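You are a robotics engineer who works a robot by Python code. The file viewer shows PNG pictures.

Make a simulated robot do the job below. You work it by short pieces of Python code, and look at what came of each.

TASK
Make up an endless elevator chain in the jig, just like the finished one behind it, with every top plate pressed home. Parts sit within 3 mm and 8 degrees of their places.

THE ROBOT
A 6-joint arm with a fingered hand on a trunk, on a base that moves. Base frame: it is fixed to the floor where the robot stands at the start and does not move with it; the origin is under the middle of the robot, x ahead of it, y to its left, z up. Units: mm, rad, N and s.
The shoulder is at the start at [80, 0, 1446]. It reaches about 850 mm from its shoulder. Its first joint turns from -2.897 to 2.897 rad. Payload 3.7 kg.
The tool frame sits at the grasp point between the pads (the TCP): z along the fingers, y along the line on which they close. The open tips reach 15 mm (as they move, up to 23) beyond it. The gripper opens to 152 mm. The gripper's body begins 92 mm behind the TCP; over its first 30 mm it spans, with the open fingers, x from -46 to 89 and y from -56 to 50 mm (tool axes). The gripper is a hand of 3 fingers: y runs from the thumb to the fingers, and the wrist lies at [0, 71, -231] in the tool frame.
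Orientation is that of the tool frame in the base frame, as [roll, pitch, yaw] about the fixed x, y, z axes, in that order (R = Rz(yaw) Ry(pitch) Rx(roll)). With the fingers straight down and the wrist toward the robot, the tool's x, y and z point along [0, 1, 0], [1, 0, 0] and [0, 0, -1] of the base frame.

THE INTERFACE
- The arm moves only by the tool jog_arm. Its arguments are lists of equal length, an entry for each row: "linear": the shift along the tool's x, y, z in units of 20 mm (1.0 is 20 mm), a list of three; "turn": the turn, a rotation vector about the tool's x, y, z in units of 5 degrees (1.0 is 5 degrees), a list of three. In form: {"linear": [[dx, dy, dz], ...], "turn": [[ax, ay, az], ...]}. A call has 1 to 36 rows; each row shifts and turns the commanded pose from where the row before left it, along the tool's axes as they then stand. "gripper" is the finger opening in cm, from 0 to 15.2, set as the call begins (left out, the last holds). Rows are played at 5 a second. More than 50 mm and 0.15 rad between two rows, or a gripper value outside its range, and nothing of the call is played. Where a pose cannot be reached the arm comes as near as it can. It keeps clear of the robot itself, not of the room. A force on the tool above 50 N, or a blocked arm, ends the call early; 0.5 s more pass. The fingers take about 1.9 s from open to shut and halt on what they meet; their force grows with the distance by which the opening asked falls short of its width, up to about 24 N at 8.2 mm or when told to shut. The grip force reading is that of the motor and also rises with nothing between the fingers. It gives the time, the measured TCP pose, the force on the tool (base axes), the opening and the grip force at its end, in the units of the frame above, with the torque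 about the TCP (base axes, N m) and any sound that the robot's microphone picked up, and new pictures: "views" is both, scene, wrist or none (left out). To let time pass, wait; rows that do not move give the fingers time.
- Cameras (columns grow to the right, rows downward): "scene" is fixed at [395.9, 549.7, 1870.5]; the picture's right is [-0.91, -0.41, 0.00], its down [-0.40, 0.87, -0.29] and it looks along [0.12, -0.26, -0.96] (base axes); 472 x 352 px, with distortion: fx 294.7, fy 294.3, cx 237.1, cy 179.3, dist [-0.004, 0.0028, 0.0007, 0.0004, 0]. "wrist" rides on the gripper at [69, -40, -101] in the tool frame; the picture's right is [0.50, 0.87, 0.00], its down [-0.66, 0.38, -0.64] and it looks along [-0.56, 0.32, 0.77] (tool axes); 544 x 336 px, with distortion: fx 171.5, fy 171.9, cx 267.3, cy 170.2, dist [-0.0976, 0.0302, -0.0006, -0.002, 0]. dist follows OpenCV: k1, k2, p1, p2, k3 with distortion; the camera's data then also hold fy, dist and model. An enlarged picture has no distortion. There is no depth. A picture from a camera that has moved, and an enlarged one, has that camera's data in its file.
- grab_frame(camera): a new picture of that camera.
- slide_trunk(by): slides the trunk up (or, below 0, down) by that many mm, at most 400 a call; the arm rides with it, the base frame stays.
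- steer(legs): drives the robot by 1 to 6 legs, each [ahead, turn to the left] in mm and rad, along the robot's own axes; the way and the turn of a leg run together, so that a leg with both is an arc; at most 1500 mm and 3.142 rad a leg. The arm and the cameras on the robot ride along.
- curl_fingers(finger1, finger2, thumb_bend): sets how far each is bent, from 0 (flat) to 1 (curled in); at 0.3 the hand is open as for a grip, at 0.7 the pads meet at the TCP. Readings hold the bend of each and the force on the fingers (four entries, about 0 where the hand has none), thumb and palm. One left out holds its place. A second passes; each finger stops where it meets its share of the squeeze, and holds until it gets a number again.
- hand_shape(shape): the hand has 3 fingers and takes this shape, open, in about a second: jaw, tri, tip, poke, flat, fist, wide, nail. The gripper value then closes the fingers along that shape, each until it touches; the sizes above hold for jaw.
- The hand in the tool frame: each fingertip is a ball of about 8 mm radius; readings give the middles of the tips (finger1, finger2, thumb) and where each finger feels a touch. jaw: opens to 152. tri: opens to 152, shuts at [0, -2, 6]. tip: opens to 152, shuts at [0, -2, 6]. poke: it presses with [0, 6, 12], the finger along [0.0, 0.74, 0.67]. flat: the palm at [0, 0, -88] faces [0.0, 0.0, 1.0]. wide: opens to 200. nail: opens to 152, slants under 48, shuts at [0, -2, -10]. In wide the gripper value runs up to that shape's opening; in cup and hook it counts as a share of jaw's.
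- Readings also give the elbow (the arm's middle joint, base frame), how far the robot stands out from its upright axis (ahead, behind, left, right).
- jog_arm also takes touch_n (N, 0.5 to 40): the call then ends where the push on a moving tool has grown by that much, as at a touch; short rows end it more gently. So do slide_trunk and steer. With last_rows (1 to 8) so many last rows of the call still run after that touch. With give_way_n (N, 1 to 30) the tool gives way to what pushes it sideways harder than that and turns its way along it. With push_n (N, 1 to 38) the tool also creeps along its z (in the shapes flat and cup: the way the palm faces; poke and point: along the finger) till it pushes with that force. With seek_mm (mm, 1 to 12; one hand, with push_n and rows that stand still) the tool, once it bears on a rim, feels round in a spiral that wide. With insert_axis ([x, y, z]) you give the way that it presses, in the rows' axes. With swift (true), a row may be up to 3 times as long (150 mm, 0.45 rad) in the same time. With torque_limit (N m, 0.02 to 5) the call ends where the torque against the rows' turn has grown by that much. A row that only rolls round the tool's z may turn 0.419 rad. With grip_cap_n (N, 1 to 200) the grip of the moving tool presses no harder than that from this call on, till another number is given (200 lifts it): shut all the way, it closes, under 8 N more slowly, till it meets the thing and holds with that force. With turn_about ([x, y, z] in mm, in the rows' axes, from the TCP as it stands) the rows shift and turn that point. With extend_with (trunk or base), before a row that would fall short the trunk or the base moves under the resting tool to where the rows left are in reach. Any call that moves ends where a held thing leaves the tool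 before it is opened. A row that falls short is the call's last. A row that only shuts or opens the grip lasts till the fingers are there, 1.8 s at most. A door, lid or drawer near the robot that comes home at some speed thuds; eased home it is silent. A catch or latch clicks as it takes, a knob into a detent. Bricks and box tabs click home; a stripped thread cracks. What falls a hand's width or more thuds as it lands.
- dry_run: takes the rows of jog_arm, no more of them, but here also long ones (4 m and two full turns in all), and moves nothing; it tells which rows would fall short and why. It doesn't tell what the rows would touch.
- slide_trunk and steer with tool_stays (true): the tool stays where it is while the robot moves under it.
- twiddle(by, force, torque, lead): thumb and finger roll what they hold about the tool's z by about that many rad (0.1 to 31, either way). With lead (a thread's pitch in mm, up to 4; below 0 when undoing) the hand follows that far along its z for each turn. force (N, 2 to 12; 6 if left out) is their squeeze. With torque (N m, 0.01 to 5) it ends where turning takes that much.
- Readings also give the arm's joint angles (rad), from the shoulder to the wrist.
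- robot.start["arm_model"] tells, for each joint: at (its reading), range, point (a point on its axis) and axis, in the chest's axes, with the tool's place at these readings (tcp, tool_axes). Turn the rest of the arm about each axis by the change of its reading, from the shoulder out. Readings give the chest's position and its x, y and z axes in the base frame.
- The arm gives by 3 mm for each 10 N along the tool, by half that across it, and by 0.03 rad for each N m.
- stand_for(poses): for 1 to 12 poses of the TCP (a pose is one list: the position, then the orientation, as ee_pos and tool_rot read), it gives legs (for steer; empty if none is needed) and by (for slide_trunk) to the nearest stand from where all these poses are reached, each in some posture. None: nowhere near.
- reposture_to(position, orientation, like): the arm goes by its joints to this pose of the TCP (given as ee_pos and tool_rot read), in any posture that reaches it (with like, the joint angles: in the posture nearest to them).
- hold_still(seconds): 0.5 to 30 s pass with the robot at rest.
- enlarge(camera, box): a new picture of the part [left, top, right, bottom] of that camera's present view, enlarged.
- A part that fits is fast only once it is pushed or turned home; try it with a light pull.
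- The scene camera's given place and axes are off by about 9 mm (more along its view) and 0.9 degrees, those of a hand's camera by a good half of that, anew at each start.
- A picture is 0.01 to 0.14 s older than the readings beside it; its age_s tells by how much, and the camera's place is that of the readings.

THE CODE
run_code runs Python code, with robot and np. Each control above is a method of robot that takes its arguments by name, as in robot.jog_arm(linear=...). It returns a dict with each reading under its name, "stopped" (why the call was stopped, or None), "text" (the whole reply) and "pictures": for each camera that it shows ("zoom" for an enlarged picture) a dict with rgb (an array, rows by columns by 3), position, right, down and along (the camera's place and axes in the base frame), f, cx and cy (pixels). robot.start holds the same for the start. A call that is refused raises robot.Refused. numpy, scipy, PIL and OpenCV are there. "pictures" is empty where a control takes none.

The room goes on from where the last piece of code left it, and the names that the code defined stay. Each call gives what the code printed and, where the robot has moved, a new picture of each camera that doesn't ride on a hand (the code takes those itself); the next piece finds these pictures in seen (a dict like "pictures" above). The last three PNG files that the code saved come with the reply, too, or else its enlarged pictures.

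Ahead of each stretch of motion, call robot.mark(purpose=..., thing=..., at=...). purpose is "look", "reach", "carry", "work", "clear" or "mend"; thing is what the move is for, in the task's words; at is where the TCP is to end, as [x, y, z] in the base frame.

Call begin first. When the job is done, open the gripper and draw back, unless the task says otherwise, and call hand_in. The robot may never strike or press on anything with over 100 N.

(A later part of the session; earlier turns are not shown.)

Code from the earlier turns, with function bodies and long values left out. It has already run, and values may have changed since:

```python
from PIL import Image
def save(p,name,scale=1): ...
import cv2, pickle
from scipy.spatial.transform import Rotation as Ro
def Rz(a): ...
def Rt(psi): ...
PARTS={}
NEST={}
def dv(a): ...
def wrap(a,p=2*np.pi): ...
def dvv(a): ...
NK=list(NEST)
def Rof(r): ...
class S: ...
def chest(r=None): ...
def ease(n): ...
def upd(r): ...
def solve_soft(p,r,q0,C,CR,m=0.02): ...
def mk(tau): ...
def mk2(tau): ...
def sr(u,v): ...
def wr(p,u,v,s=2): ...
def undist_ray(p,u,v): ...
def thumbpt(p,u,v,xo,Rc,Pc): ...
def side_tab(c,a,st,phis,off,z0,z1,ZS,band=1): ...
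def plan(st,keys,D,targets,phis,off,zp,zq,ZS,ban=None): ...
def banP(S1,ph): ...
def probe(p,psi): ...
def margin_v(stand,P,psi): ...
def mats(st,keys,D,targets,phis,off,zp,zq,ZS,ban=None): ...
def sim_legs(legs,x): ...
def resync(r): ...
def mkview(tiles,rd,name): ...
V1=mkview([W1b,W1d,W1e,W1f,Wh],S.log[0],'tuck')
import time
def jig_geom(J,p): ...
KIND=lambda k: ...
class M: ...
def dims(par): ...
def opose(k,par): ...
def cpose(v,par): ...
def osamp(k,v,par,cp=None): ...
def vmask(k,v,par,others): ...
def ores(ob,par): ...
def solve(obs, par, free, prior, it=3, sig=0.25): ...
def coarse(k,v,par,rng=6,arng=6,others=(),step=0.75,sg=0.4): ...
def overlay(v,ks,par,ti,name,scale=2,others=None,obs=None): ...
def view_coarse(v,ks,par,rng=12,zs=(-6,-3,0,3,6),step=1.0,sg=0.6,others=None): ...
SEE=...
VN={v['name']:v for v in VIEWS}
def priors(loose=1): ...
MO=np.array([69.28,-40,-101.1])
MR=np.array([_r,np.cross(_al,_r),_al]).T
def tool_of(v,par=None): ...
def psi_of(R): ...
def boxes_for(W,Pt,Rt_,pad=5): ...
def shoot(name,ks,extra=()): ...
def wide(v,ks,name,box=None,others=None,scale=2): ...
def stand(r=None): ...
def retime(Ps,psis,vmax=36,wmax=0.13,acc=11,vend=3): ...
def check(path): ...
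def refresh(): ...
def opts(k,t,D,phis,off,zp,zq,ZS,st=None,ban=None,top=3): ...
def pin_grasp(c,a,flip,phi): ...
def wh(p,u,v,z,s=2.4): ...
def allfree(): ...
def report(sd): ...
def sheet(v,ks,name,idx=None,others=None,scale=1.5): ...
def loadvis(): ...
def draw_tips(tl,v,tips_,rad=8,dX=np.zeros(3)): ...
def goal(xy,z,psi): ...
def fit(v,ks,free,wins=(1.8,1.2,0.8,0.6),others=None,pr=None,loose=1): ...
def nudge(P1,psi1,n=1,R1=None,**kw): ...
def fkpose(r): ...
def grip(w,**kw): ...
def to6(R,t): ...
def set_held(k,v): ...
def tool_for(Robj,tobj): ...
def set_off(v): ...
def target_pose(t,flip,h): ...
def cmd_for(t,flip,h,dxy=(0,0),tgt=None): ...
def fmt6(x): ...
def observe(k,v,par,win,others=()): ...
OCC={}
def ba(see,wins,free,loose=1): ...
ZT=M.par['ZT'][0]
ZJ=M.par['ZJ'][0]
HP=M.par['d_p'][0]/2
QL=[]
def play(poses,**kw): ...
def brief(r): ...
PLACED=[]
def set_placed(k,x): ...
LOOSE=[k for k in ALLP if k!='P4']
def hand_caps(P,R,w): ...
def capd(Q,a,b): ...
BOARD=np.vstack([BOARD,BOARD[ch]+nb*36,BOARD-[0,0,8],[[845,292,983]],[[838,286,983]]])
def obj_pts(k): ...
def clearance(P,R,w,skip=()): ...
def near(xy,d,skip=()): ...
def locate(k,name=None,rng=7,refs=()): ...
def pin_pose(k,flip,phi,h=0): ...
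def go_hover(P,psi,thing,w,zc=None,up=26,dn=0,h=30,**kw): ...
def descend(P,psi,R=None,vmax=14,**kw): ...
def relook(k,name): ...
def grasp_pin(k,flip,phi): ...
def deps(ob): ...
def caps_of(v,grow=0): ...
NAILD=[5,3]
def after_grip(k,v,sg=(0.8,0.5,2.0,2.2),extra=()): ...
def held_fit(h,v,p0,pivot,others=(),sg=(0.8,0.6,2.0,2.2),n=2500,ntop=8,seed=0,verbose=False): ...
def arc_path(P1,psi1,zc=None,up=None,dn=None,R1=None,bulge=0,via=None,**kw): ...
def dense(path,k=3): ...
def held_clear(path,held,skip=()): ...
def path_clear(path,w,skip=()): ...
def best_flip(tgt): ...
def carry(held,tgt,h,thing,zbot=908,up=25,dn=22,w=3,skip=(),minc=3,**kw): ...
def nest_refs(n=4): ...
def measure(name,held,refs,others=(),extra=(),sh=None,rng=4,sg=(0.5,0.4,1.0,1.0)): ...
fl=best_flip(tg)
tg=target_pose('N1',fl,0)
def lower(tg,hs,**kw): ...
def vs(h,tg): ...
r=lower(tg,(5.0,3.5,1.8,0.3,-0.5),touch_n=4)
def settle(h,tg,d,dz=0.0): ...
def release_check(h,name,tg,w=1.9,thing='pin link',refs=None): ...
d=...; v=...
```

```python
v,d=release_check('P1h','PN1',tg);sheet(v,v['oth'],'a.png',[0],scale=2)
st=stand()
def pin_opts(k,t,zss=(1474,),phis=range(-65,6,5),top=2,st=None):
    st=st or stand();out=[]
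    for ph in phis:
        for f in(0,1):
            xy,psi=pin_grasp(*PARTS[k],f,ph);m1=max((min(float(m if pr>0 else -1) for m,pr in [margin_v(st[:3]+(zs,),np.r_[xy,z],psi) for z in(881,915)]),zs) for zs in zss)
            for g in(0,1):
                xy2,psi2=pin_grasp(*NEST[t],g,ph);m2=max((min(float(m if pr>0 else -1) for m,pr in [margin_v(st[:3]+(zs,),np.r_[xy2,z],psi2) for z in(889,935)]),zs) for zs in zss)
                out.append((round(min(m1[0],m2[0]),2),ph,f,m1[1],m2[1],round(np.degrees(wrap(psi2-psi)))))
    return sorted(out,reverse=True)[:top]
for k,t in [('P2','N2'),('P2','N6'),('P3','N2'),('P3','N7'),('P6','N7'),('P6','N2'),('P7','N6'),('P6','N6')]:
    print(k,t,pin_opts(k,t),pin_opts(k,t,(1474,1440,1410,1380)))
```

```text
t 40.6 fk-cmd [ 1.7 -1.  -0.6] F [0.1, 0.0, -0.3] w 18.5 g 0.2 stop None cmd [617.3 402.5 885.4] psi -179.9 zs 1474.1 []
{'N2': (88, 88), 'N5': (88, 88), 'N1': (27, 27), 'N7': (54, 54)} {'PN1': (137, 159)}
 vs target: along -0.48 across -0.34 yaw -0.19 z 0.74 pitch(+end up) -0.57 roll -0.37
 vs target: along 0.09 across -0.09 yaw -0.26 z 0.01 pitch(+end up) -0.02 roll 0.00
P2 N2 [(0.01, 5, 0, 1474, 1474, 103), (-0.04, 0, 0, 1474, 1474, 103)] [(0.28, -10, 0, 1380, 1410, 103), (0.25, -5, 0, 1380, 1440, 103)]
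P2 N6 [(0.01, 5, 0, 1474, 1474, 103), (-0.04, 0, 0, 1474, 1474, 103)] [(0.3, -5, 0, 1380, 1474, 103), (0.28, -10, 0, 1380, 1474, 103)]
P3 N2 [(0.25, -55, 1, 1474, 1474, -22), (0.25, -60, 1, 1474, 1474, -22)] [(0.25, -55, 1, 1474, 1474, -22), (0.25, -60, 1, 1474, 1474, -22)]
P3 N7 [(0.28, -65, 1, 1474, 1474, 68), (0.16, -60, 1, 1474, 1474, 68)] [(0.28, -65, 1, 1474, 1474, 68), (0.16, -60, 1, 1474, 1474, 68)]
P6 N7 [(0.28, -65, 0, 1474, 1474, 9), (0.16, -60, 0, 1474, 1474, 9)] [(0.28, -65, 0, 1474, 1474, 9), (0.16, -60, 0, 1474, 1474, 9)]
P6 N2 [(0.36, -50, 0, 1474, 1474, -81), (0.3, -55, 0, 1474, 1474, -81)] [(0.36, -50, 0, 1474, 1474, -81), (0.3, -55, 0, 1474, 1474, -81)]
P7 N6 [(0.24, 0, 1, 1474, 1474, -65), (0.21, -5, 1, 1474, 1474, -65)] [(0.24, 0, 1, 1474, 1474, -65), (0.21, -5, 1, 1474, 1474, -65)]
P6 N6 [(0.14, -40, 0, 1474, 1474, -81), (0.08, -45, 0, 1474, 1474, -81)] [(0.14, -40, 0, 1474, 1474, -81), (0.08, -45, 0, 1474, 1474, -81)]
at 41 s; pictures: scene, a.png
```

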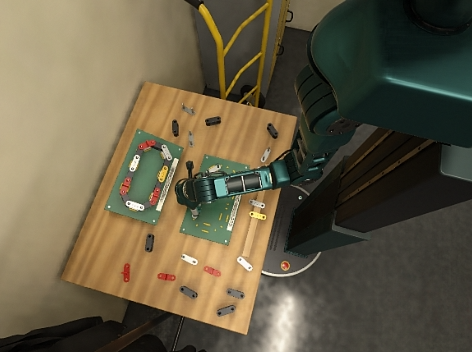

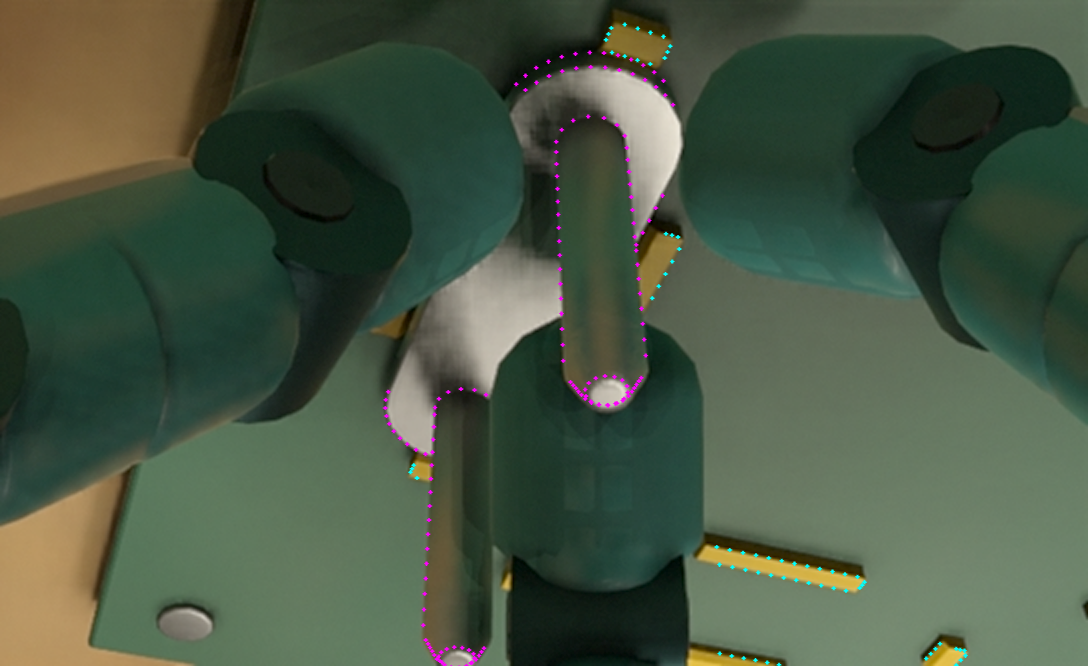

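```python
M.par['PN3'][3]=ZJ
SEE['P1p']=['N2','N5','N7','N4'];OCC['P1p']=['PN3'];SEE['PN1r']=['N2','N5','N1','N7','PN1'];SEE['P4r']=['N3','N4','N2','N5','PN3'];SEE['P1a']=['P1'];SEE['P1g']=['P1']
_pri=priors
def priors(loose=1):
    pr=_pri(loose);pr['d_bh']=(np.array([2.3]),[1.0])
    for k in PLACED:
        if k[0]=='P': x=M.par[k].copy();x[3]=M.par['ZJ'][0];x[4:]=0;pr[k]=(x,[2,2,.05,.05,.001,.001])
    return pr
def opose(k,par):
    if k[0]=='N':
        c,a=jig_geom(par['J'],par['d_p'][0])[k];return Rz(a),np.r_[c,par['ZJ'][0]]
    x=par[k]
    if k in LEVEL: return Rz(x[2]),np.array([x[0],x[1],par['ZJ'][0]+LEVEL[k](par)])
    if len(x)==6: return Ro.from_rotvec([x[4],x[5],0]).as_matrix()@Rz(x[2]),np.array([x[0],x[1],x[3]])
    return Rz(x[2]),np.r_[x[:2],par['ZR' if k[0] in 'YS' else 'ZT'][0]]
LEVEL={'PN3':lambda p:0,'PN1':lambda p:0}
def deps(ob):
    k=ob['k'];d=['X','v_'+ob['v']['name']]+(['J','ZJ'] if k[0]=='N' else [k,'ZJ'] if k in LEVEL else [k,'ZT','ZR'])
    return d+['d_'+x for x in {'P':'p r t pr ph ch ptr pt2','I':'p ih it ir rr hr t','T':'p r tt thr','R':'p r tt thr fh ft fw','N':'p bw bh bl bs gs ge cw cd'}[KIND(k)].split()]
t0=time.time();obs,sd=ba(SEE,[0.8,0.6,0.5],allfree()+['d_ch'],1);report({k:sd[k] for k in('X','ZT','ZJ','ZR','J','d_p')});print(time.time()-t0)
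print({k:round(float(x),2) for k,x in dims(M.par).items()})
def sync():
    global ZT,ZJ,HP
    ZT=M.par['ZT'][0];ZJ=M.par['ZJ'][0];HP=M.par['d_p'][0]/2;refresh()
sync();set_off(VN['PN1r'])
for k,t,f in(('PN3','N3',0),('PN1','N1',1)): M.par[k][3]=ZJ;vs(k,target_pose(t,f,0))
def trunk(by,**kw):
    z0=S.last['chest position'][2];r=robot.slide_trunk(by=by,**kw);upd(r)
    if not kw.get('tool_stays'): S.P=S.P+[0,0,r['chest position'][2]-z0]
    brief(r);return r
P,psi=pin_pose('P2',0,-10)
r=go_hover(P,psi,'pin link',1.9,h=30+64,up=28,via=[660,170])
if r:
    r=trunk(-64);v,q=locate('P2');sheet(v,v['oth'],'a.png',scale=1.6)
```

```text
X [-1.85, -3.41, -2.58, 2.26, 13.78, 2.48] [0.39, 2.1, 2.45, 0.95, 1.27, 1.37]
ZT [851.14] [3.23]
ZJ [859.08] [3.23]
ZR [859.96] [3.23]
J [576.23, 351.6, -1.41] [0.43, 0.43, 0.0]
d_p [41.27] [0.06]
26.960150957107544
{'p': 41.27, 'r': 9.35, 't': 2.53, 'pr': 3.54, 'ph': 36.91, 'ch': 2.57, 'ptr': 1.79, 'ih': 25.61, 'it': 2.58, 'ir': 9.49, 'rr': 8.35, 'hr': 3.84, 'thr': 3.81, 'tt': 2.71, 'fh': 28.43, 'ft': 3.5, 'fw': 19.14, 'bw': 4.0, 'bh': 2.31, 'bl': 24.06, 'bs': 6.1, 'gs': 12.03, 'ge': 32.68, 'cw': 0.77, 'cd': 1.14, 'pt2': 2.51}
 vs target: along -0.09 across 0.22 yaw 0.26 z 0.00 pitch(+end up) -0.00 roll 0.00
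 vs target: along 0.14 across -0.05 yaw -0.26 z 0.00 pitch(+end up) -0.00 roll 0.00
clear 99
rows 20 margin 0.36 end 0.37 every row is in reach
t 45.1 fk-cmd [ 1.3 -2.1 -0.8] F [-0.1, 0.0, 0.5] w 18.8 g 0.0 stop None cmd [845.   76.9 975.6] psi 76.2 zs 1474.1 []
t 46.4 fk-cmd [ 1.3 -1.8 -1.6] F [-0.4, -0.5, 0.4] w 18.8 g 0.0 stop None cmd [845.   76.9 913.2] psi 76.2 zs 1411.7 []
P2a {'P2': (174, 200)} moved [ 0.6 -0.6] 0.0 view [-0.  -0.   0.   0.4  0.4  0. ] off [-1.6  3.6  2.6] 0.14
at 46 s; pictures: scene, b.png, a.png
```

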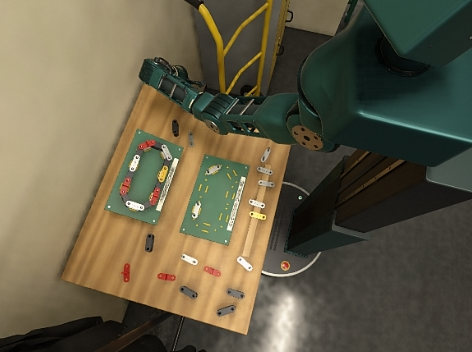

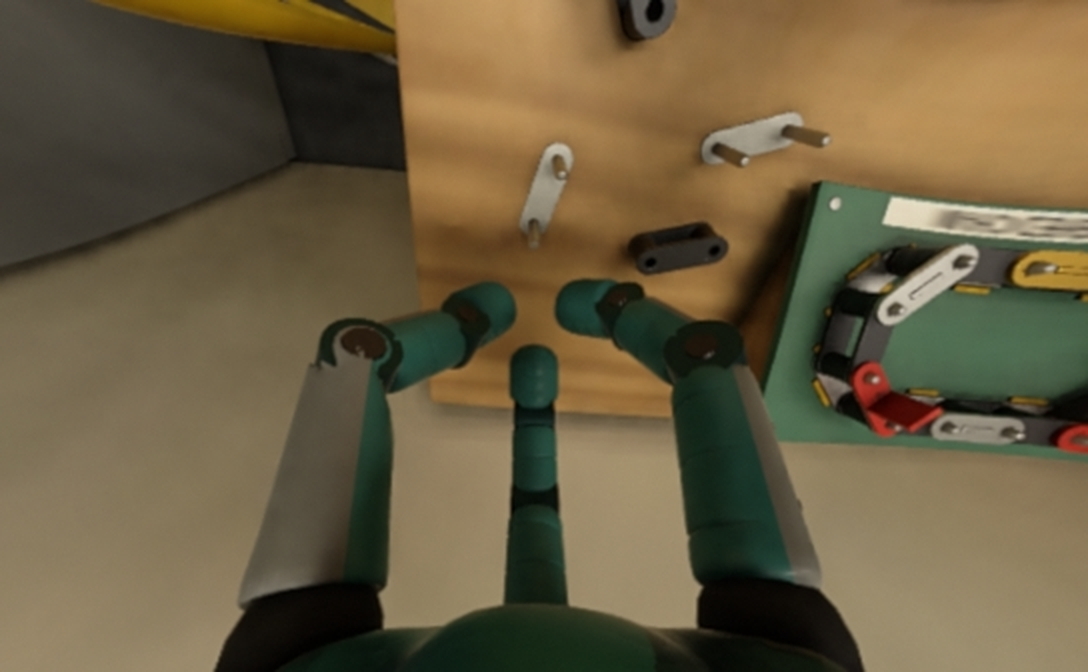

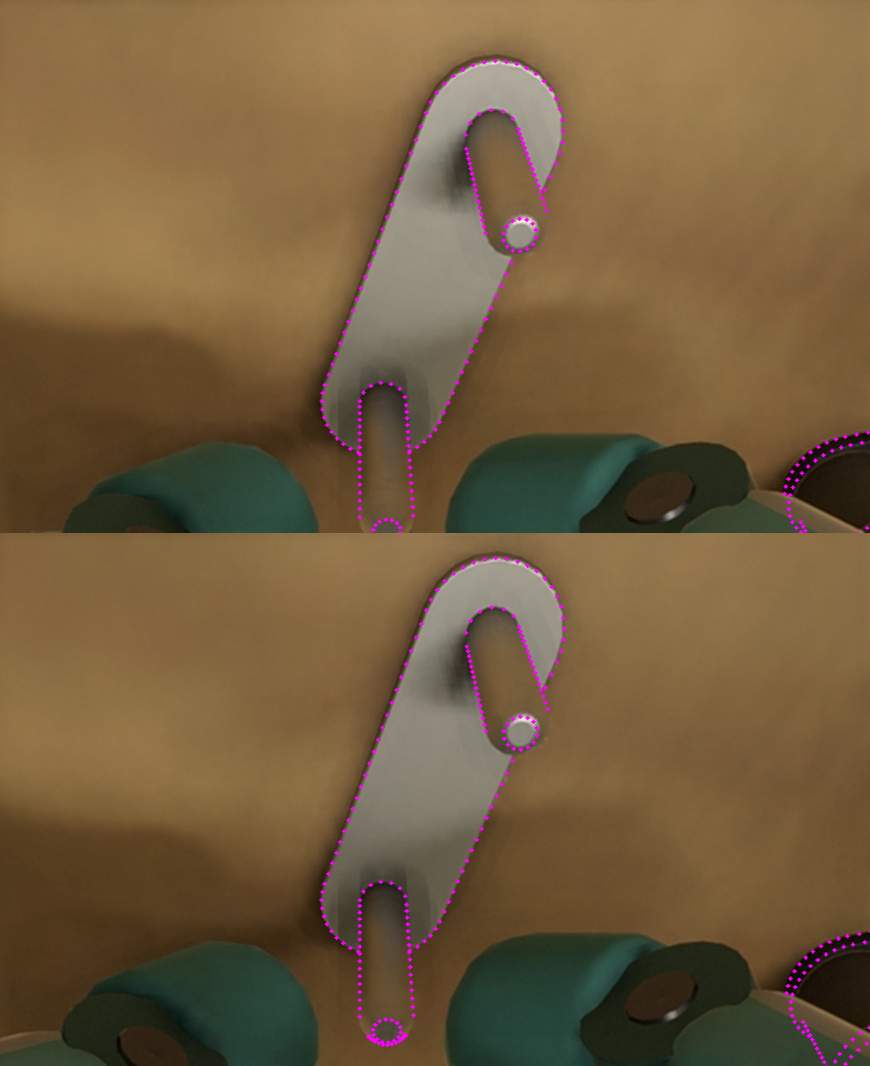

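```python
v=grasp_pin('P2',0,-10);sheet(v,v['oth'],'c.png',[0],scale=1.6)
if 'P2' not in LOOSE:
    tg=target_pose('N2',0,0);fl=best_flip(tg);tg=target_pose('N2',fl,0);print(fl)
    r=carry('P2h',tg,5.5,'pin link',up=36,dn=34,via=[660,130])
    if r:
        v=measure('P2p','P2h',nest_refs(),PLACED);d=vs('P2h',tg);sheet(v,v['oth'],'a.png',[0],scale=1.6)
```

```text
t 47.7 fk-cmd [ 1.4 -0.4 -2.3] F [0.2, -0.1, 0.4] w 18.8 g 0.1 stop None cmd [845.6  77.5 883.8] psi 76.3 zs 1411.7 []
{'P2': (160, 182)} err [-0.2  -0.75  0.48] 0.23
t 48.9 fk-cmd [ 0.9 -0.3 -2.8] F [-1.0, 0.0, -0.2] w 2.8 g 11.3 stop None cmd [845.6  77.5 883.8] psi 76.3 zs 1411.7 []
[11.8, 11.6, 0.0, 0.0, 11.0, 0.0]
 gripped {'P2h': (129, 148)} xy 0.68 -0.01 yaw 0.21 z 0.74 tilt -0.67 -1.27 sd xy 0.11 0.07 yaw 0.15 z 0.20 tilt 0.18 0.21
0
held clear {'PN3': 11.6} hand clear {'PN1': 13.6}
rows 23 margin 0.27 end 0.32 every row is in reach
t 54.0 fk-cmd [ 1.4  0.7 -2.5] F [0.2, 0.3, -0.5] w 1.6 g 16.0 stop None cmd [623.9 363.3 896. ] psi 179.3 zs 1411.7 []
P2p {'N2': (44, 45), 'N4': (76, 76), 'N5': (74, 74), 'N3': (58, 58)} [ 0.  -0.4  0.9  0.2 -0.8 -0.2] off [-2.   1.6  2.7]
 held {'P2h': (108, 149)} moved xy -0.10 0.07 yaw -0.32 z -0.47 tilt -0.31 -0.62 sd xy 0.12 0.12 yaw 0.18 z 0.22 tilt 0.24 0.22
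 vs target: along -1.39 across 0.42 yaw 0.08 z 5.36 pitch(+end up) 0.24 roll 0.53
at 54 s; pictures: scene, c.png, b.png, a.png
```

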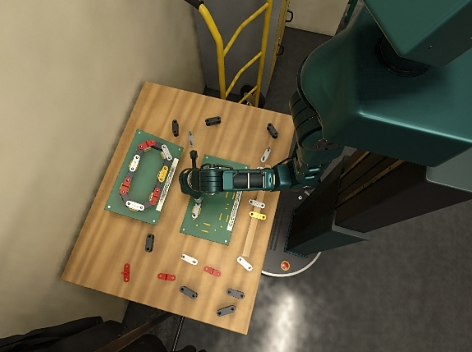

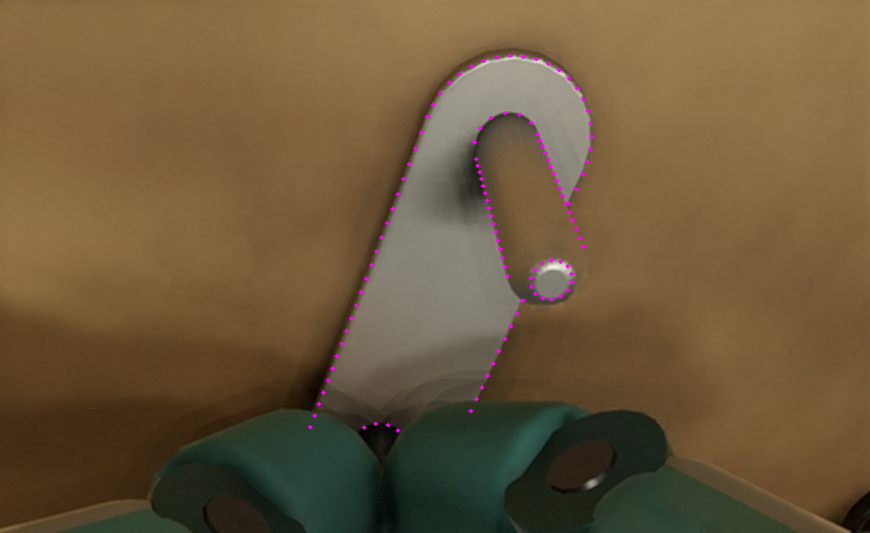

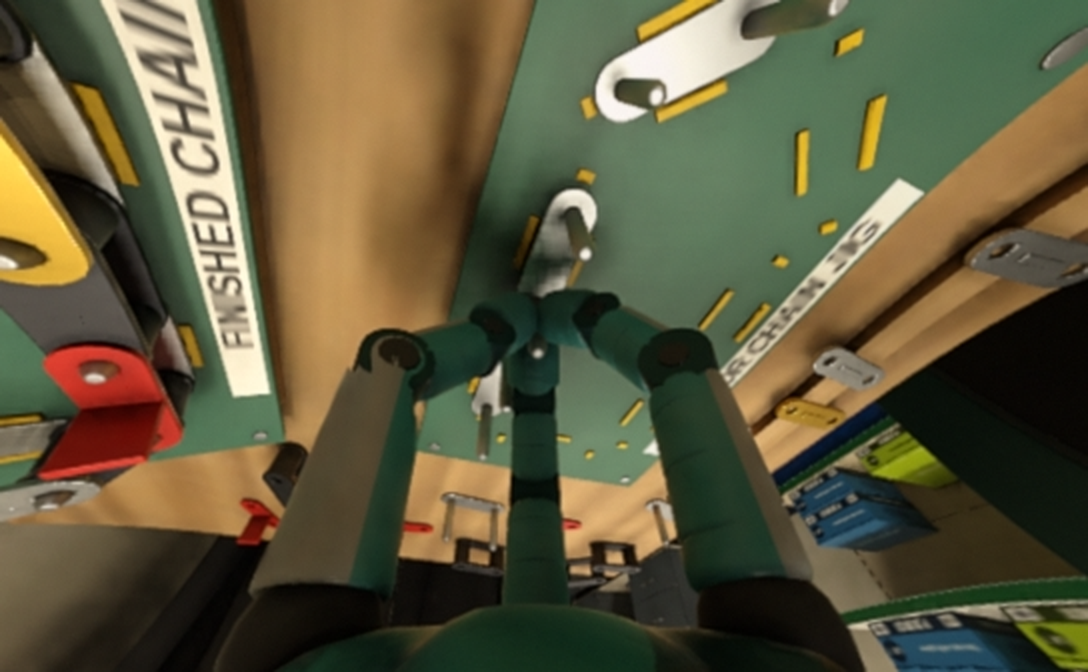

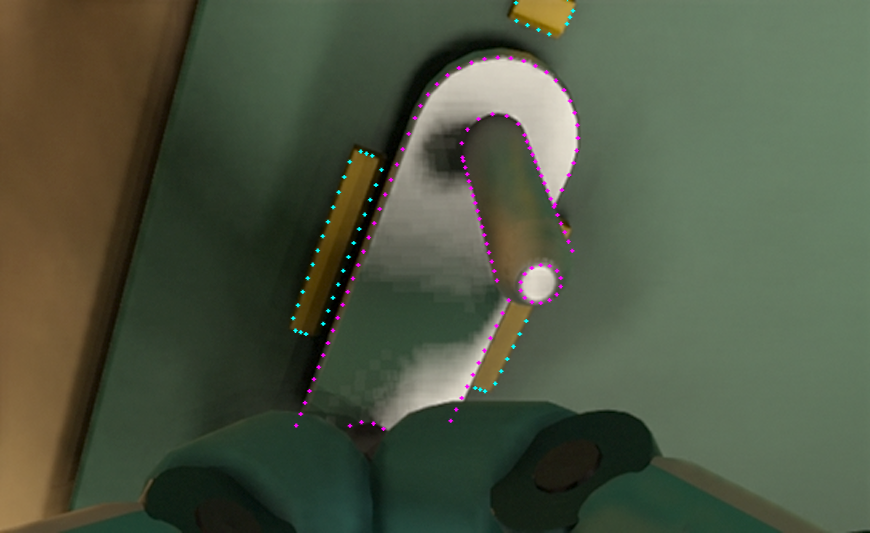

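```python
def seat_pin(h,name,tg,stage=True):
    if stage:
        lower(tg,(4.2,3.2))
        v=measure(h+'s',h,nest_refs(),PLACED);d=vs(h,tg)
    lower(tg,(2.6,1.4,0.2,-0.5),touch_n=4)
    v=measure(h+'d',h,nest_refs(),PLACED);d=vs(h,tg);a=tg[0][:2,0];b=tg[0][:2,1]
    if max(abs(d[:2]@a),abs(d[:2]@b)+abs(wrap(d[2],np.pi))*12)>1.0 and d[3]>0.9:
        settle(h,tg,d);v=measure(h+'e',h,nest_refs(),PLACED);d=vs(h,tg)
    if np.hypot(*d[:2])<1.3:
        LEVEL.pop(name,None);v,d=release_check(h,name,tg);LEVEL[name]=lambda p:0
    sheet(v,v['oth'],'a.png',[0],scale=1.8);return v
v=seat_pin('P2h','PN2',tg)
```

```text
t 54.9 fk-cmd [ 1.4  0.2 -2.3] F [-1.0, -0.4, -0.2] w 1.6 g 16.3 stop None cmd [624.  361.8 893.9] psi 179.3 zs 1411.7 []
P2hs {'N2': (50, 54), 'N4': (76, 76), 'N5': (71, 74), 'N3': (60, 60)} [-0.6  0.4 -0.2  0.5 -0.3  0.4] off [-1.6  2.1  2.8]
 held {'P2h': (111, 148)} moved xy -0.26 0.02 yaw 0.18 z -0.20 tilt -0.20 0.28 sd xy 0.10 0.11 yaw 0.17 z 0.20 tilt 0.24 0.20
 vs target: along 0.51 across -0.69 yaw 0.23 z 3.00 pitch(+end up) 0.49 roll -0.26
t 56.2 fk-cmd [ 1.2  0.2 -1.7] F [-0.8, 0.6, -0.4] w 1.8 g 16.1 stop None cmd [624.6 362.1 890.6] psi 179.0 zs 1411.7 []
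P2hd {'N2': (48, 56), 'N4': (76, 76), 'N5': (71, 74), 'N3': (58, 58)} [ 0.2 -0.6 -0.4 -0.1  0.4  0.8] off [-1.3  2.3  2.2]
 held {'P2h': (122, 148)} moved xy -0.01 -0.05 yaw 0.11 z 0.07 tilt 0.02 0.16 sd xy 0.10 0.11 yaw 0.16 z 0.20 tilt 0.24 0.20
 vs target: along -0.01 across -0.41 yaw -0.13 z 0.11 pitch(+end up) -0.43 roll -0.11
t 57.3 fk-cmd [ 1.1  0.2 -1.2] F [-0.6, 0.2, -0.2] w 19.5 g 0.1 stop None cmd [624.6 362.1 890.6] psi 179.0 zs 1411.7 []
{'N2': (50, 55), 'N4': (76, 76), 'N5': (55, 74), 'N3': (58, 58)} {'PN2': (154, 181)}
 vs target: along 0.20 across -0.36 yaw -0.29 z -0.05 pitch(+end up) 0.17 roll 0.22
 vs target: along 0.21 across -0.39 yaw -0.24 z -0.01 pitch(+end up) 0.01 roll 0.02
at 57 s; pictures: scene, a.png
```

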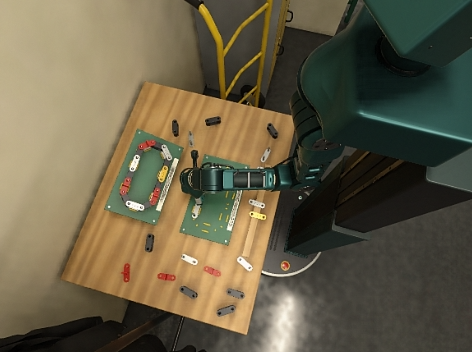

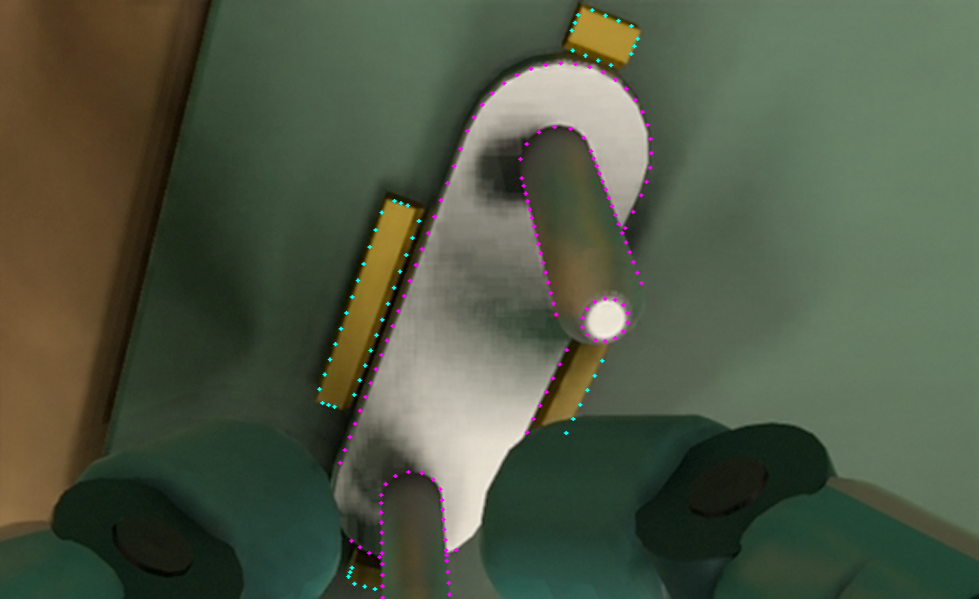

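```python
P,psi=pin_pose('P3',1,-65);print(clearance(P,Rt(psi),19,['P3']),np.degrees(psi))
xy,ps2=pin_grasp(*NEST['N7'],0,-65);print(xy,np.degrees(ps2),clearance(np.r_[xy,889],Rt(ps2),19))
if min(list(clearance(P,Rt(psi),19,['P3']).values())+[99])>3:
    robot.mark(purpose='clear',thing='pin link',at=(S.P+[0,0,62]).tolist())
    trunk(62)
    r=go_hover(P,psi,'pin link',1.9,up=-10,via=[660,220])
    if r: v,q=locate('P3');sheet(v,v['oth'],'a.png',scale=1.6)
```

```text
{'board': 2.1} 146.65522995982707
[537.59507631 458.451831  ] -505.5880029446059 {}
at 57 s; pictures: none, as the robot has not moved
```

```python
for k,t in [('P3','N7'),('P3','N6'),('P6','N7'),('P6','N6'),('P7','N6'),('P7','N7')]:
    print(k,t,pin_opts(k,t,phis=[100,105,110,115,120,125,175,180,185,190],top=4))
for ph in (105,115,120):
    P,psi=pin_pose('P3',0,ph);print(ph,clearance(P,Rt(psi),19,['P3']))
# visibility of the held link for candidate grasps
def vis_count(kind,Robj,tobj,w):
    r=w/2+8;rd=dict(fingertips=[[r*np.cos(a),r*np.sin(a),5.5] for a in np.radians([30,150,270])],shape='jaw')
    R=Rt(0.);v=dict(name='tmp',rd=rd,R=R@MR,o=R@MO+[0,0,900]);k=kind+'tmp';M.par[k]=to6(R@Robj,R@tobj+[0,0,900])
    W,T,Mk,G=vmask(k,v,M.par,[]);return {int(g):int((Mk&(G==g)).sum()) for g in np.unique(G)}
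FL=np.diag([1,-1,-1.])
for ph in (-65,-30,0,85,100,105,110,115,120,175,180,190):
    a=np.radians(ph);print(ph,vis_count('P',Rz(a)@FL,np.r_[20.6*dv(a),30],2.5))
```

```text
P3 N7 [(0.46, 100, 0, 1474, 1474, 68), (0.36, 105, 0, 1474, 1474, 68), (0.25, 110, 0, 1474, 1474, 68), (0.13, 115, 0, 1474, 1474, 68)]
P3 N6 [(0.06, 125, 0, 1474, 1474, -22), (0.0, 120, 0, 1474, 1474, -22), (-0.05, 115, 0, 1474, 1474, -22), (-0.09, 110, 0, 1474, 1474, -22)]
P6 N7 [(0.46, 100, 1, 1474, 1474, 9), (0.36, 105, 1, 1474, 1474, 9), (0.25, 110, 1, 1474, 1474, 9), (0.13, 115, 1, 1474, 1474, 9)]
P6 N6 [(0.06, 125, 1, 1474, 1474, -81), (0.0, 120, 1, 1474, 1474, -81), (-0.05, 115, 1, 1474, 1474, -81), (-0.09, 110, 1, 1474, 1474, -81)]
P7 N6 [(0.06, 125, 0, 1474, 1474, -65), (0.03, 175, 0, 1474, 1474, -65), (0.0, 120, 0, 1474, 1474, -65), (-0.01, 180, 0, 1474, 1474, -65)]
P7 N7 [(0.21, 110, 0, 1474, 1474, 25), (0.2, 105, 0, 1474, 1474, 25), (0.15, 100, 0, 1474, 1474, 25), (0.13, 115, 0, 1474, 1474, 25)]
105 {}
115 {}
120 {'I1': 24.9}
-65 {0: 58, 2: 28, 3: 17, 4: 36, 5: 34}
-30 {0: 64, 2: 28, 3: 12, 4: 35, 5: 17}
0 {0: 58, 2: 28, 3: 17, 4: 35, 5: 34}
85 {0: 39, 2: 14, 3: 39, 4: 3, 5: 17}
100 {0: 18, 2: 28, 3: 23, 4: 13, 5: 34}
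105 {0: 17, 2: 28, 3: 22, 4: 17, 5: 34}
110 {0: 24, 2: 28, 3: 21, 4: 23, 5: 34}
115 {0: 23, 2: 28, 3: 16, 4: 27, 5: 34}
120 {0: 22, 2: 28, 3: 19, 4: 32, 5: 34}
175 {0: 16, 2: 28, 3: 17, 4: 25, 5: 34}
180 {0: 19, 2: 28, 3: 18, 4: 20, 5: 34}
190 {0: 17, 2: 28, 3: 20, 4: 11, 5: 34}
at 57 s; pictures: none, as the robot has not moved
```

```python
P,psi=pin_pose('P3',0,108)
robot.mark(purpose='clear',thing='pin link',at=(S.P+[0,0,62]).tolist())
trunk(62)
r=go_hover(P,psi,'pin link',1.9,up=-10,via=[660,220])
if r: v,q=locate('P3');sheet(v,v['oth'],'a.png',scale=1.6)
```

```text
t 58.6 fk-cmd [ 0.6 -1.6 -0.4] F [-1.3, -0.1, 0.9] w 19.5 g 0.0 stop None cmd [624.6 362.1 951.3] psi 179.0 zs 1472.4 []
clear 14.2
rows 12 margin 0.28 end 0.52 every row is in reach
t 61.6 fk-cmd [ 0.2 -2.5 -1.1] F [0.6, 0.4, 0.6] w 19.5 g 0.0 stop None cmd [769.5 169.3 913.1] psi 139.8 zs 1472.3 []
P3a {'P3': (134, 155)} moved [-1.5 -0.3] -0.0 view [ 0.   0.   0.1  0.2 -0.   0. ] off [0.8 2.8 1.4] 0.06
at 62 s; pictures: scene, b.png, a.png
```

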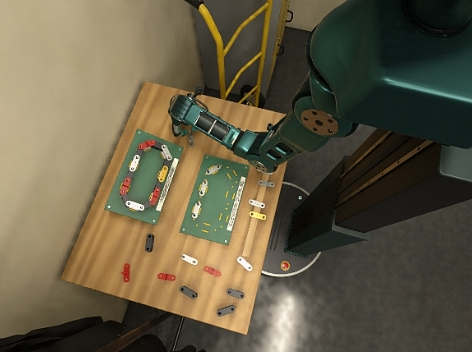

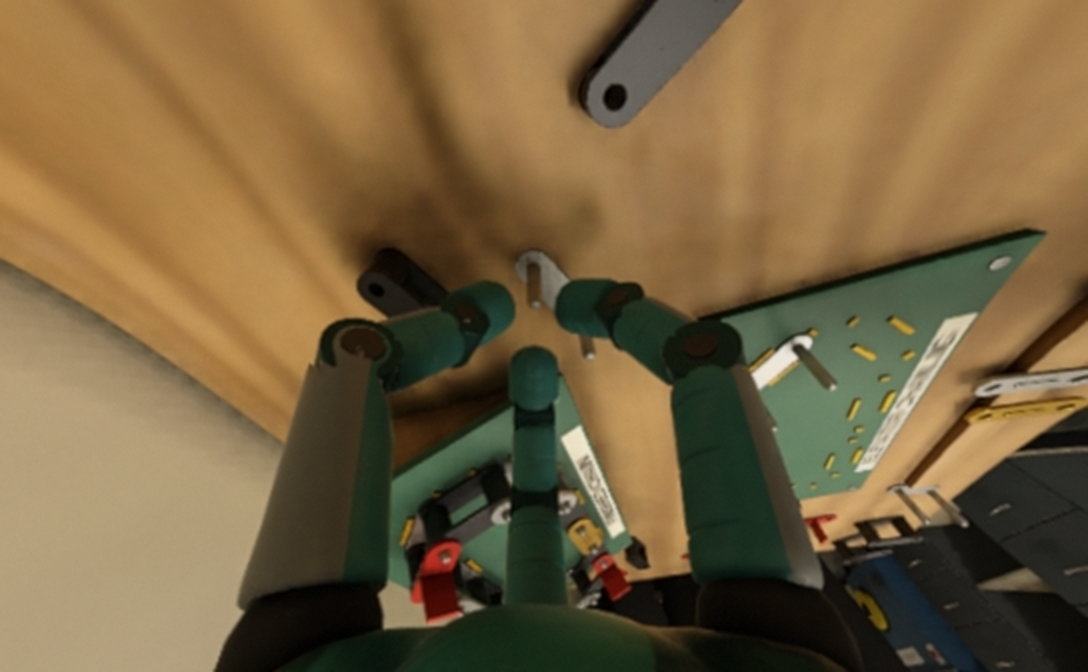

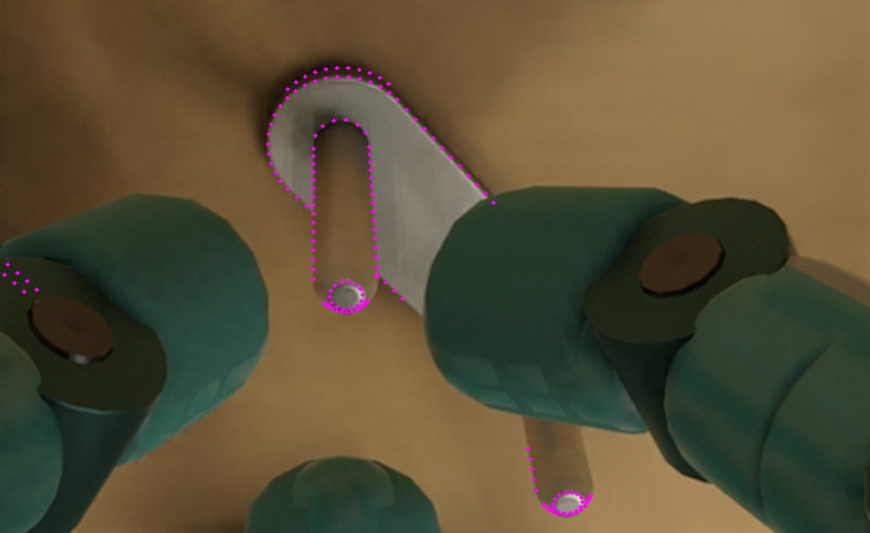

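```python
boxes_for.__defaults__=(8,)
v=grasp_pin('P3',0,108);sheet(v,v['oth'],'c.png',[0],scale=1.6)
if 'P3' not in LOOSE:
    tg=target_pose('N7',0,0);fl=best_flip(tg);tg=target_pose('N7',fl,0);print(fl)
    r=carry('P3h',tg,6,'pin link',up=36,dn=30,via=[660,250])
    if r:
        v=measure('P3p','P3h',nest_refs(),PLACED);d=vs('P3h',tg);sheet(v,v['oth'],'a.png',[0],scale=1.6)
```

```text
t 62.8 fk-cmd [ 0.6 -2.8 -0.2] F [-0.6, 0.6, -0.6] w 19.5 g 0.0 stop None cmd [770.  169.5 882.5] psi 139.7 zs 1472.3 []
{'P3': (169, 189)} err [ 0.19  1.32 -0.43] -0.14
 nudged, err [-0.52 -0.54 -0.03]
t 64.6 fk-cmd [ 0.6 -2.4 -0.8] F [0.7, 0.2, 0.0] w 3.1 g 11.0 stop None cmd [770.2 170.8 882.1] psi 139.6 zs 1472.3 []
[9.3, 9.8, 0.0, 0.0, 9.2, 0.0]
 gripped {'P3h': (108, 121)} xy 0.99 0.06 yaw 1.54 z 0.49 tilt -0.83 0.08 sd xy 0.14 0.22 yaw 0.16 z 0.24 tilt 0.21 0.28
1
held clear {'PN3': 11.5, 'PN2': 11.6, 'PN1': 12.0} hand clear {}
rows 20 margin 0.2 end 0.39 every row is in reach
t 69.1 fk-cmd [ 0.9 -2.3 -1.4] F [-0.2, 0.3, -0.7] w 3.7 g 10.7 stop None cmd [579.  468.6 895.3] psi -154.2 zs 1472.3 []
P3p {'N1': (72, 72), 'N5': (88, 88), 'N6': (63, 69)} [ 0.7 -0.5 -0.4  3.6 -0.7 -0.3] off [-1.7  3.6  1.8]
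 held {'P3h': (100, 117)} moved xy 0.09 0.53 yaw 0.28 z -0.02 tilt 0.94 -0.63 sd xy 0.21 0.12 yaw 0.17 z 0.22 tilt 0.29 0.20
 vs target: along -2.31 across -0.23 yaw -0.16 z 5.08 pitch(+end up) -0.81 roll -0.71
at 69 s; pictures: scene, c.png, b.png, a.png
```

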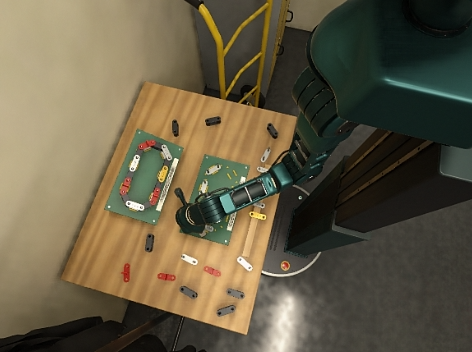

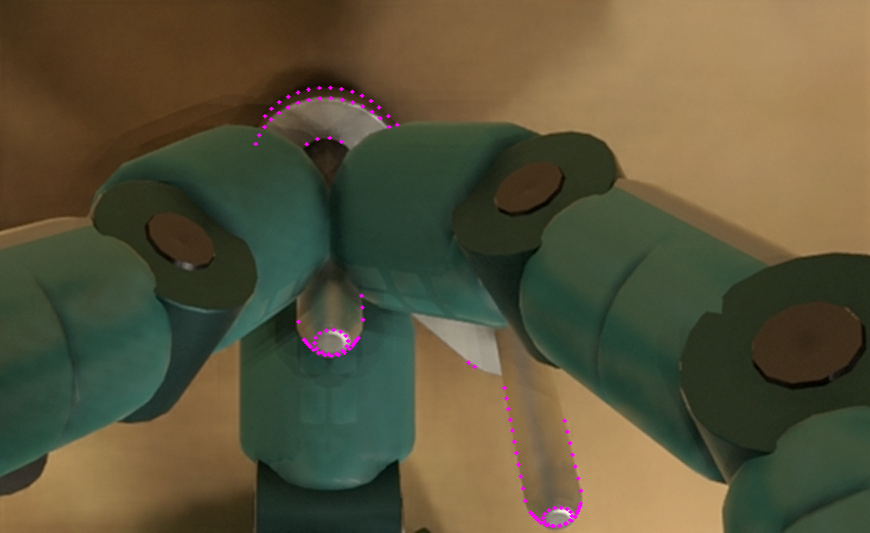

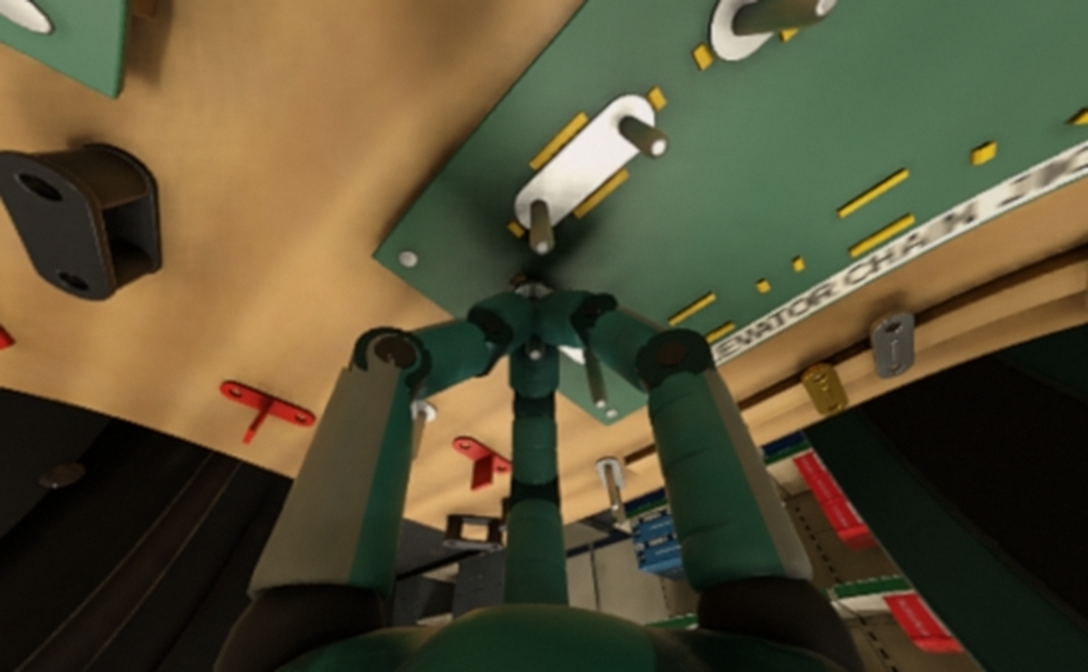

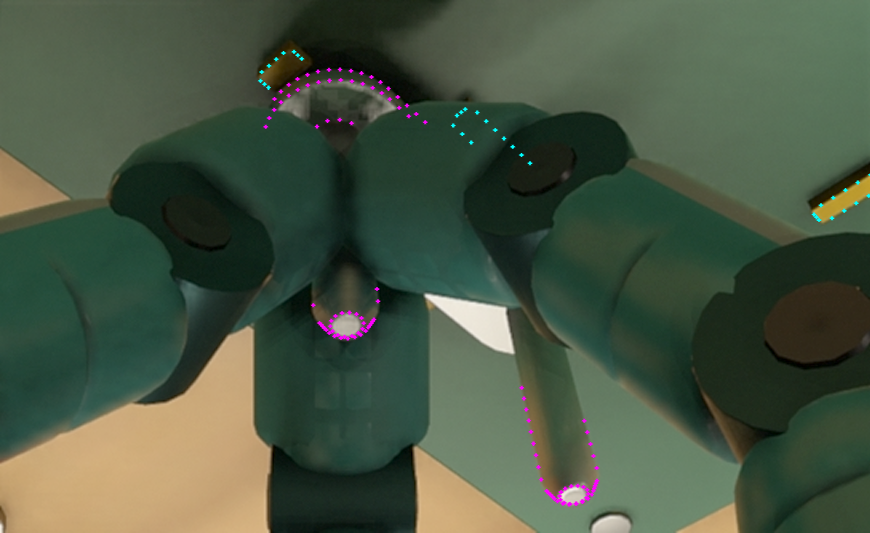

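```python
v=seat_pin('P3h','PN7',tg)
def show_caps(v,ti,name):
    tl=v['tiles'][ti];Rc,oc=cpose(v,M.par);h,w=tl['rgb'].shape[:2];uu,vv=np.meshgrid(np.arange(0,w,2),np.arange(0,h,2))
    d=np.stack([(uu-tl['cx'])/tl['f'],(vv-tl['cy'])/tl['f'],np.ones_like(uu)],-1)@Rc.T;d/=np.linalg.norm(d,axis=-1,keepdims=True);m=np.zeros(uu.shape,bool)
    for a,b,r in caps_of(v):
        for t in np.linspace(0,1,25):
            c=a+(b-a)*t-oc;m|=np.linalg.norm(np.cross(d,c),axis=-1)<r
    im=cv2.resize(tl['rgb'],None,fx=2,fy=2);im=(255*(im/255.)**0.6).astype(np.uint8)
    cs,_=cv2.findContours(cv2.resize(m.astype(np.uint8),(im.shape[1],im.shape[0]),interpolation=cv2.INTER_NEAREST),cv2.RETR_LIST,cv2.CHAIN_APPROX_NONE);cv2.drawContours(im,cs,-1,(255,0,255),1)
    Image.fromarray(im).save(name)
def caps_of(v,grow=0):
    if v['name']=='scene': return []
    rd=v['rd'];P,R=tool_of(v);out=[]
    for i,tip in enumerate(np.array(rd['fingertips'])):
        r=np.hypot(*tip[:2]);a=np.radians([30,150,270][i]);u=np.array([np.cos(a),np.sin(a),0]);z=np.array([0,0,1.]);w=np.cross(z,u)
        kn=u*(53.5+(r-26)*0.45)+z*(-47);dip=u*((35 if i==2 else 39.5)+(r-26)*0.8)+z*(-18 if i==2 else -11);ba=u*36+z*-100;tp=u*r+z*tip[2]
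        if rd['shape']=='nail': dip=dip+u*NAILD[0]+z*NAILD[1]
        for s in(-3.2,3.2):
            for p,q,rr,k in((tp,dip,8.6,1),(dip,kn,8.0,.7),(kn,ba,9.5,.7)): out.append((P+R@(p+w*s*k),P+R@(q+w*s*k),rr+grow))
    return out
show_caps(VN['P3p'],0,'b.png');show_caps(V1,4,'c.png')
```

```text
t 70.0 fk-cmd [ 1.5 -1.3  0. ] F [0.3, -0.3, -0.5] w 3.7 g 11.8 stop None cmd [577.1 468.5 893.1] psi -154.1 zs 1472.3 []
P3hs {'N5': (88, 88), 'N1': (72, 72), 'N6': (63, 71), 'N7': (11, 24)} [-0.9 -2.2 -0.9 -0.4 -0.9  0.4] off [-1.8  3.   0.8]
 held {'P3h': (98, 115)} moved xy 0.05 0.05 yaw -0.02 z 0.04 tilt 0.05 -0.06 sd xy 0.21 0.12 yaw 0.17 z 0.22 tilt 0.30 0.21
 vs target: along -0.25 across -0.51 yaw 0.34 z 4.19 pitch(+end up) -0.06 roll -0.05
t 71.3 fk-cmd [ 0.8 -1.5  0.6] F [0.4, -1.3, -0.1] w 3.7 g 11.3 stop None cmd [577.  467.9 888.4] psi -154.4 zs 1472.3 []
P3hd {'N1': (72, 72), 'N5': (88, 88), 'N6': (61, 69), 'N7': (10, 17)} [-0.1 -1.9 -0.  -0.4 -1.1  1.2] off [-1.3  3.2  0.2]
 held {'P3h': (91, 115)} moved xy -0.00 -0.04 yaw 0.02 z 0.08 tilt -0.02 -0.02 sd xy 0.23 0.16 yaw 0.17 z 0.23 tilt 0.35 0.21
 vs target: along 0.43 across 0.10 yaw -0.15 z 0.21 pitch(+end up) -0.09 roll -0.01
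t 72.4 fk-cmd [ 0.2 -1.6 -0.2] F [-0.1, 0.5, -0.1] w 18.5 g 0.2 stop None cmd [577.  467.9 888.4] psi -154.4 zs 1472.3 []
{'N1': (72, 72), 'N5': (88, 88), 'N6': (36, 55), 'N7': (12, 12)} {'PN7': (170, 186)}
 vs target: along 0.71 across -0.15 yaw -0.06 z -0.06 pitch(+end up) -0.13 roll 0.08
 vs target: along 0.71 across -0.14 yaw -0.06 z -0.01 pitch(+end up) -0.03 roll 0.02
at 72 s; pictures: scene, a.png, b.png, c.png
```

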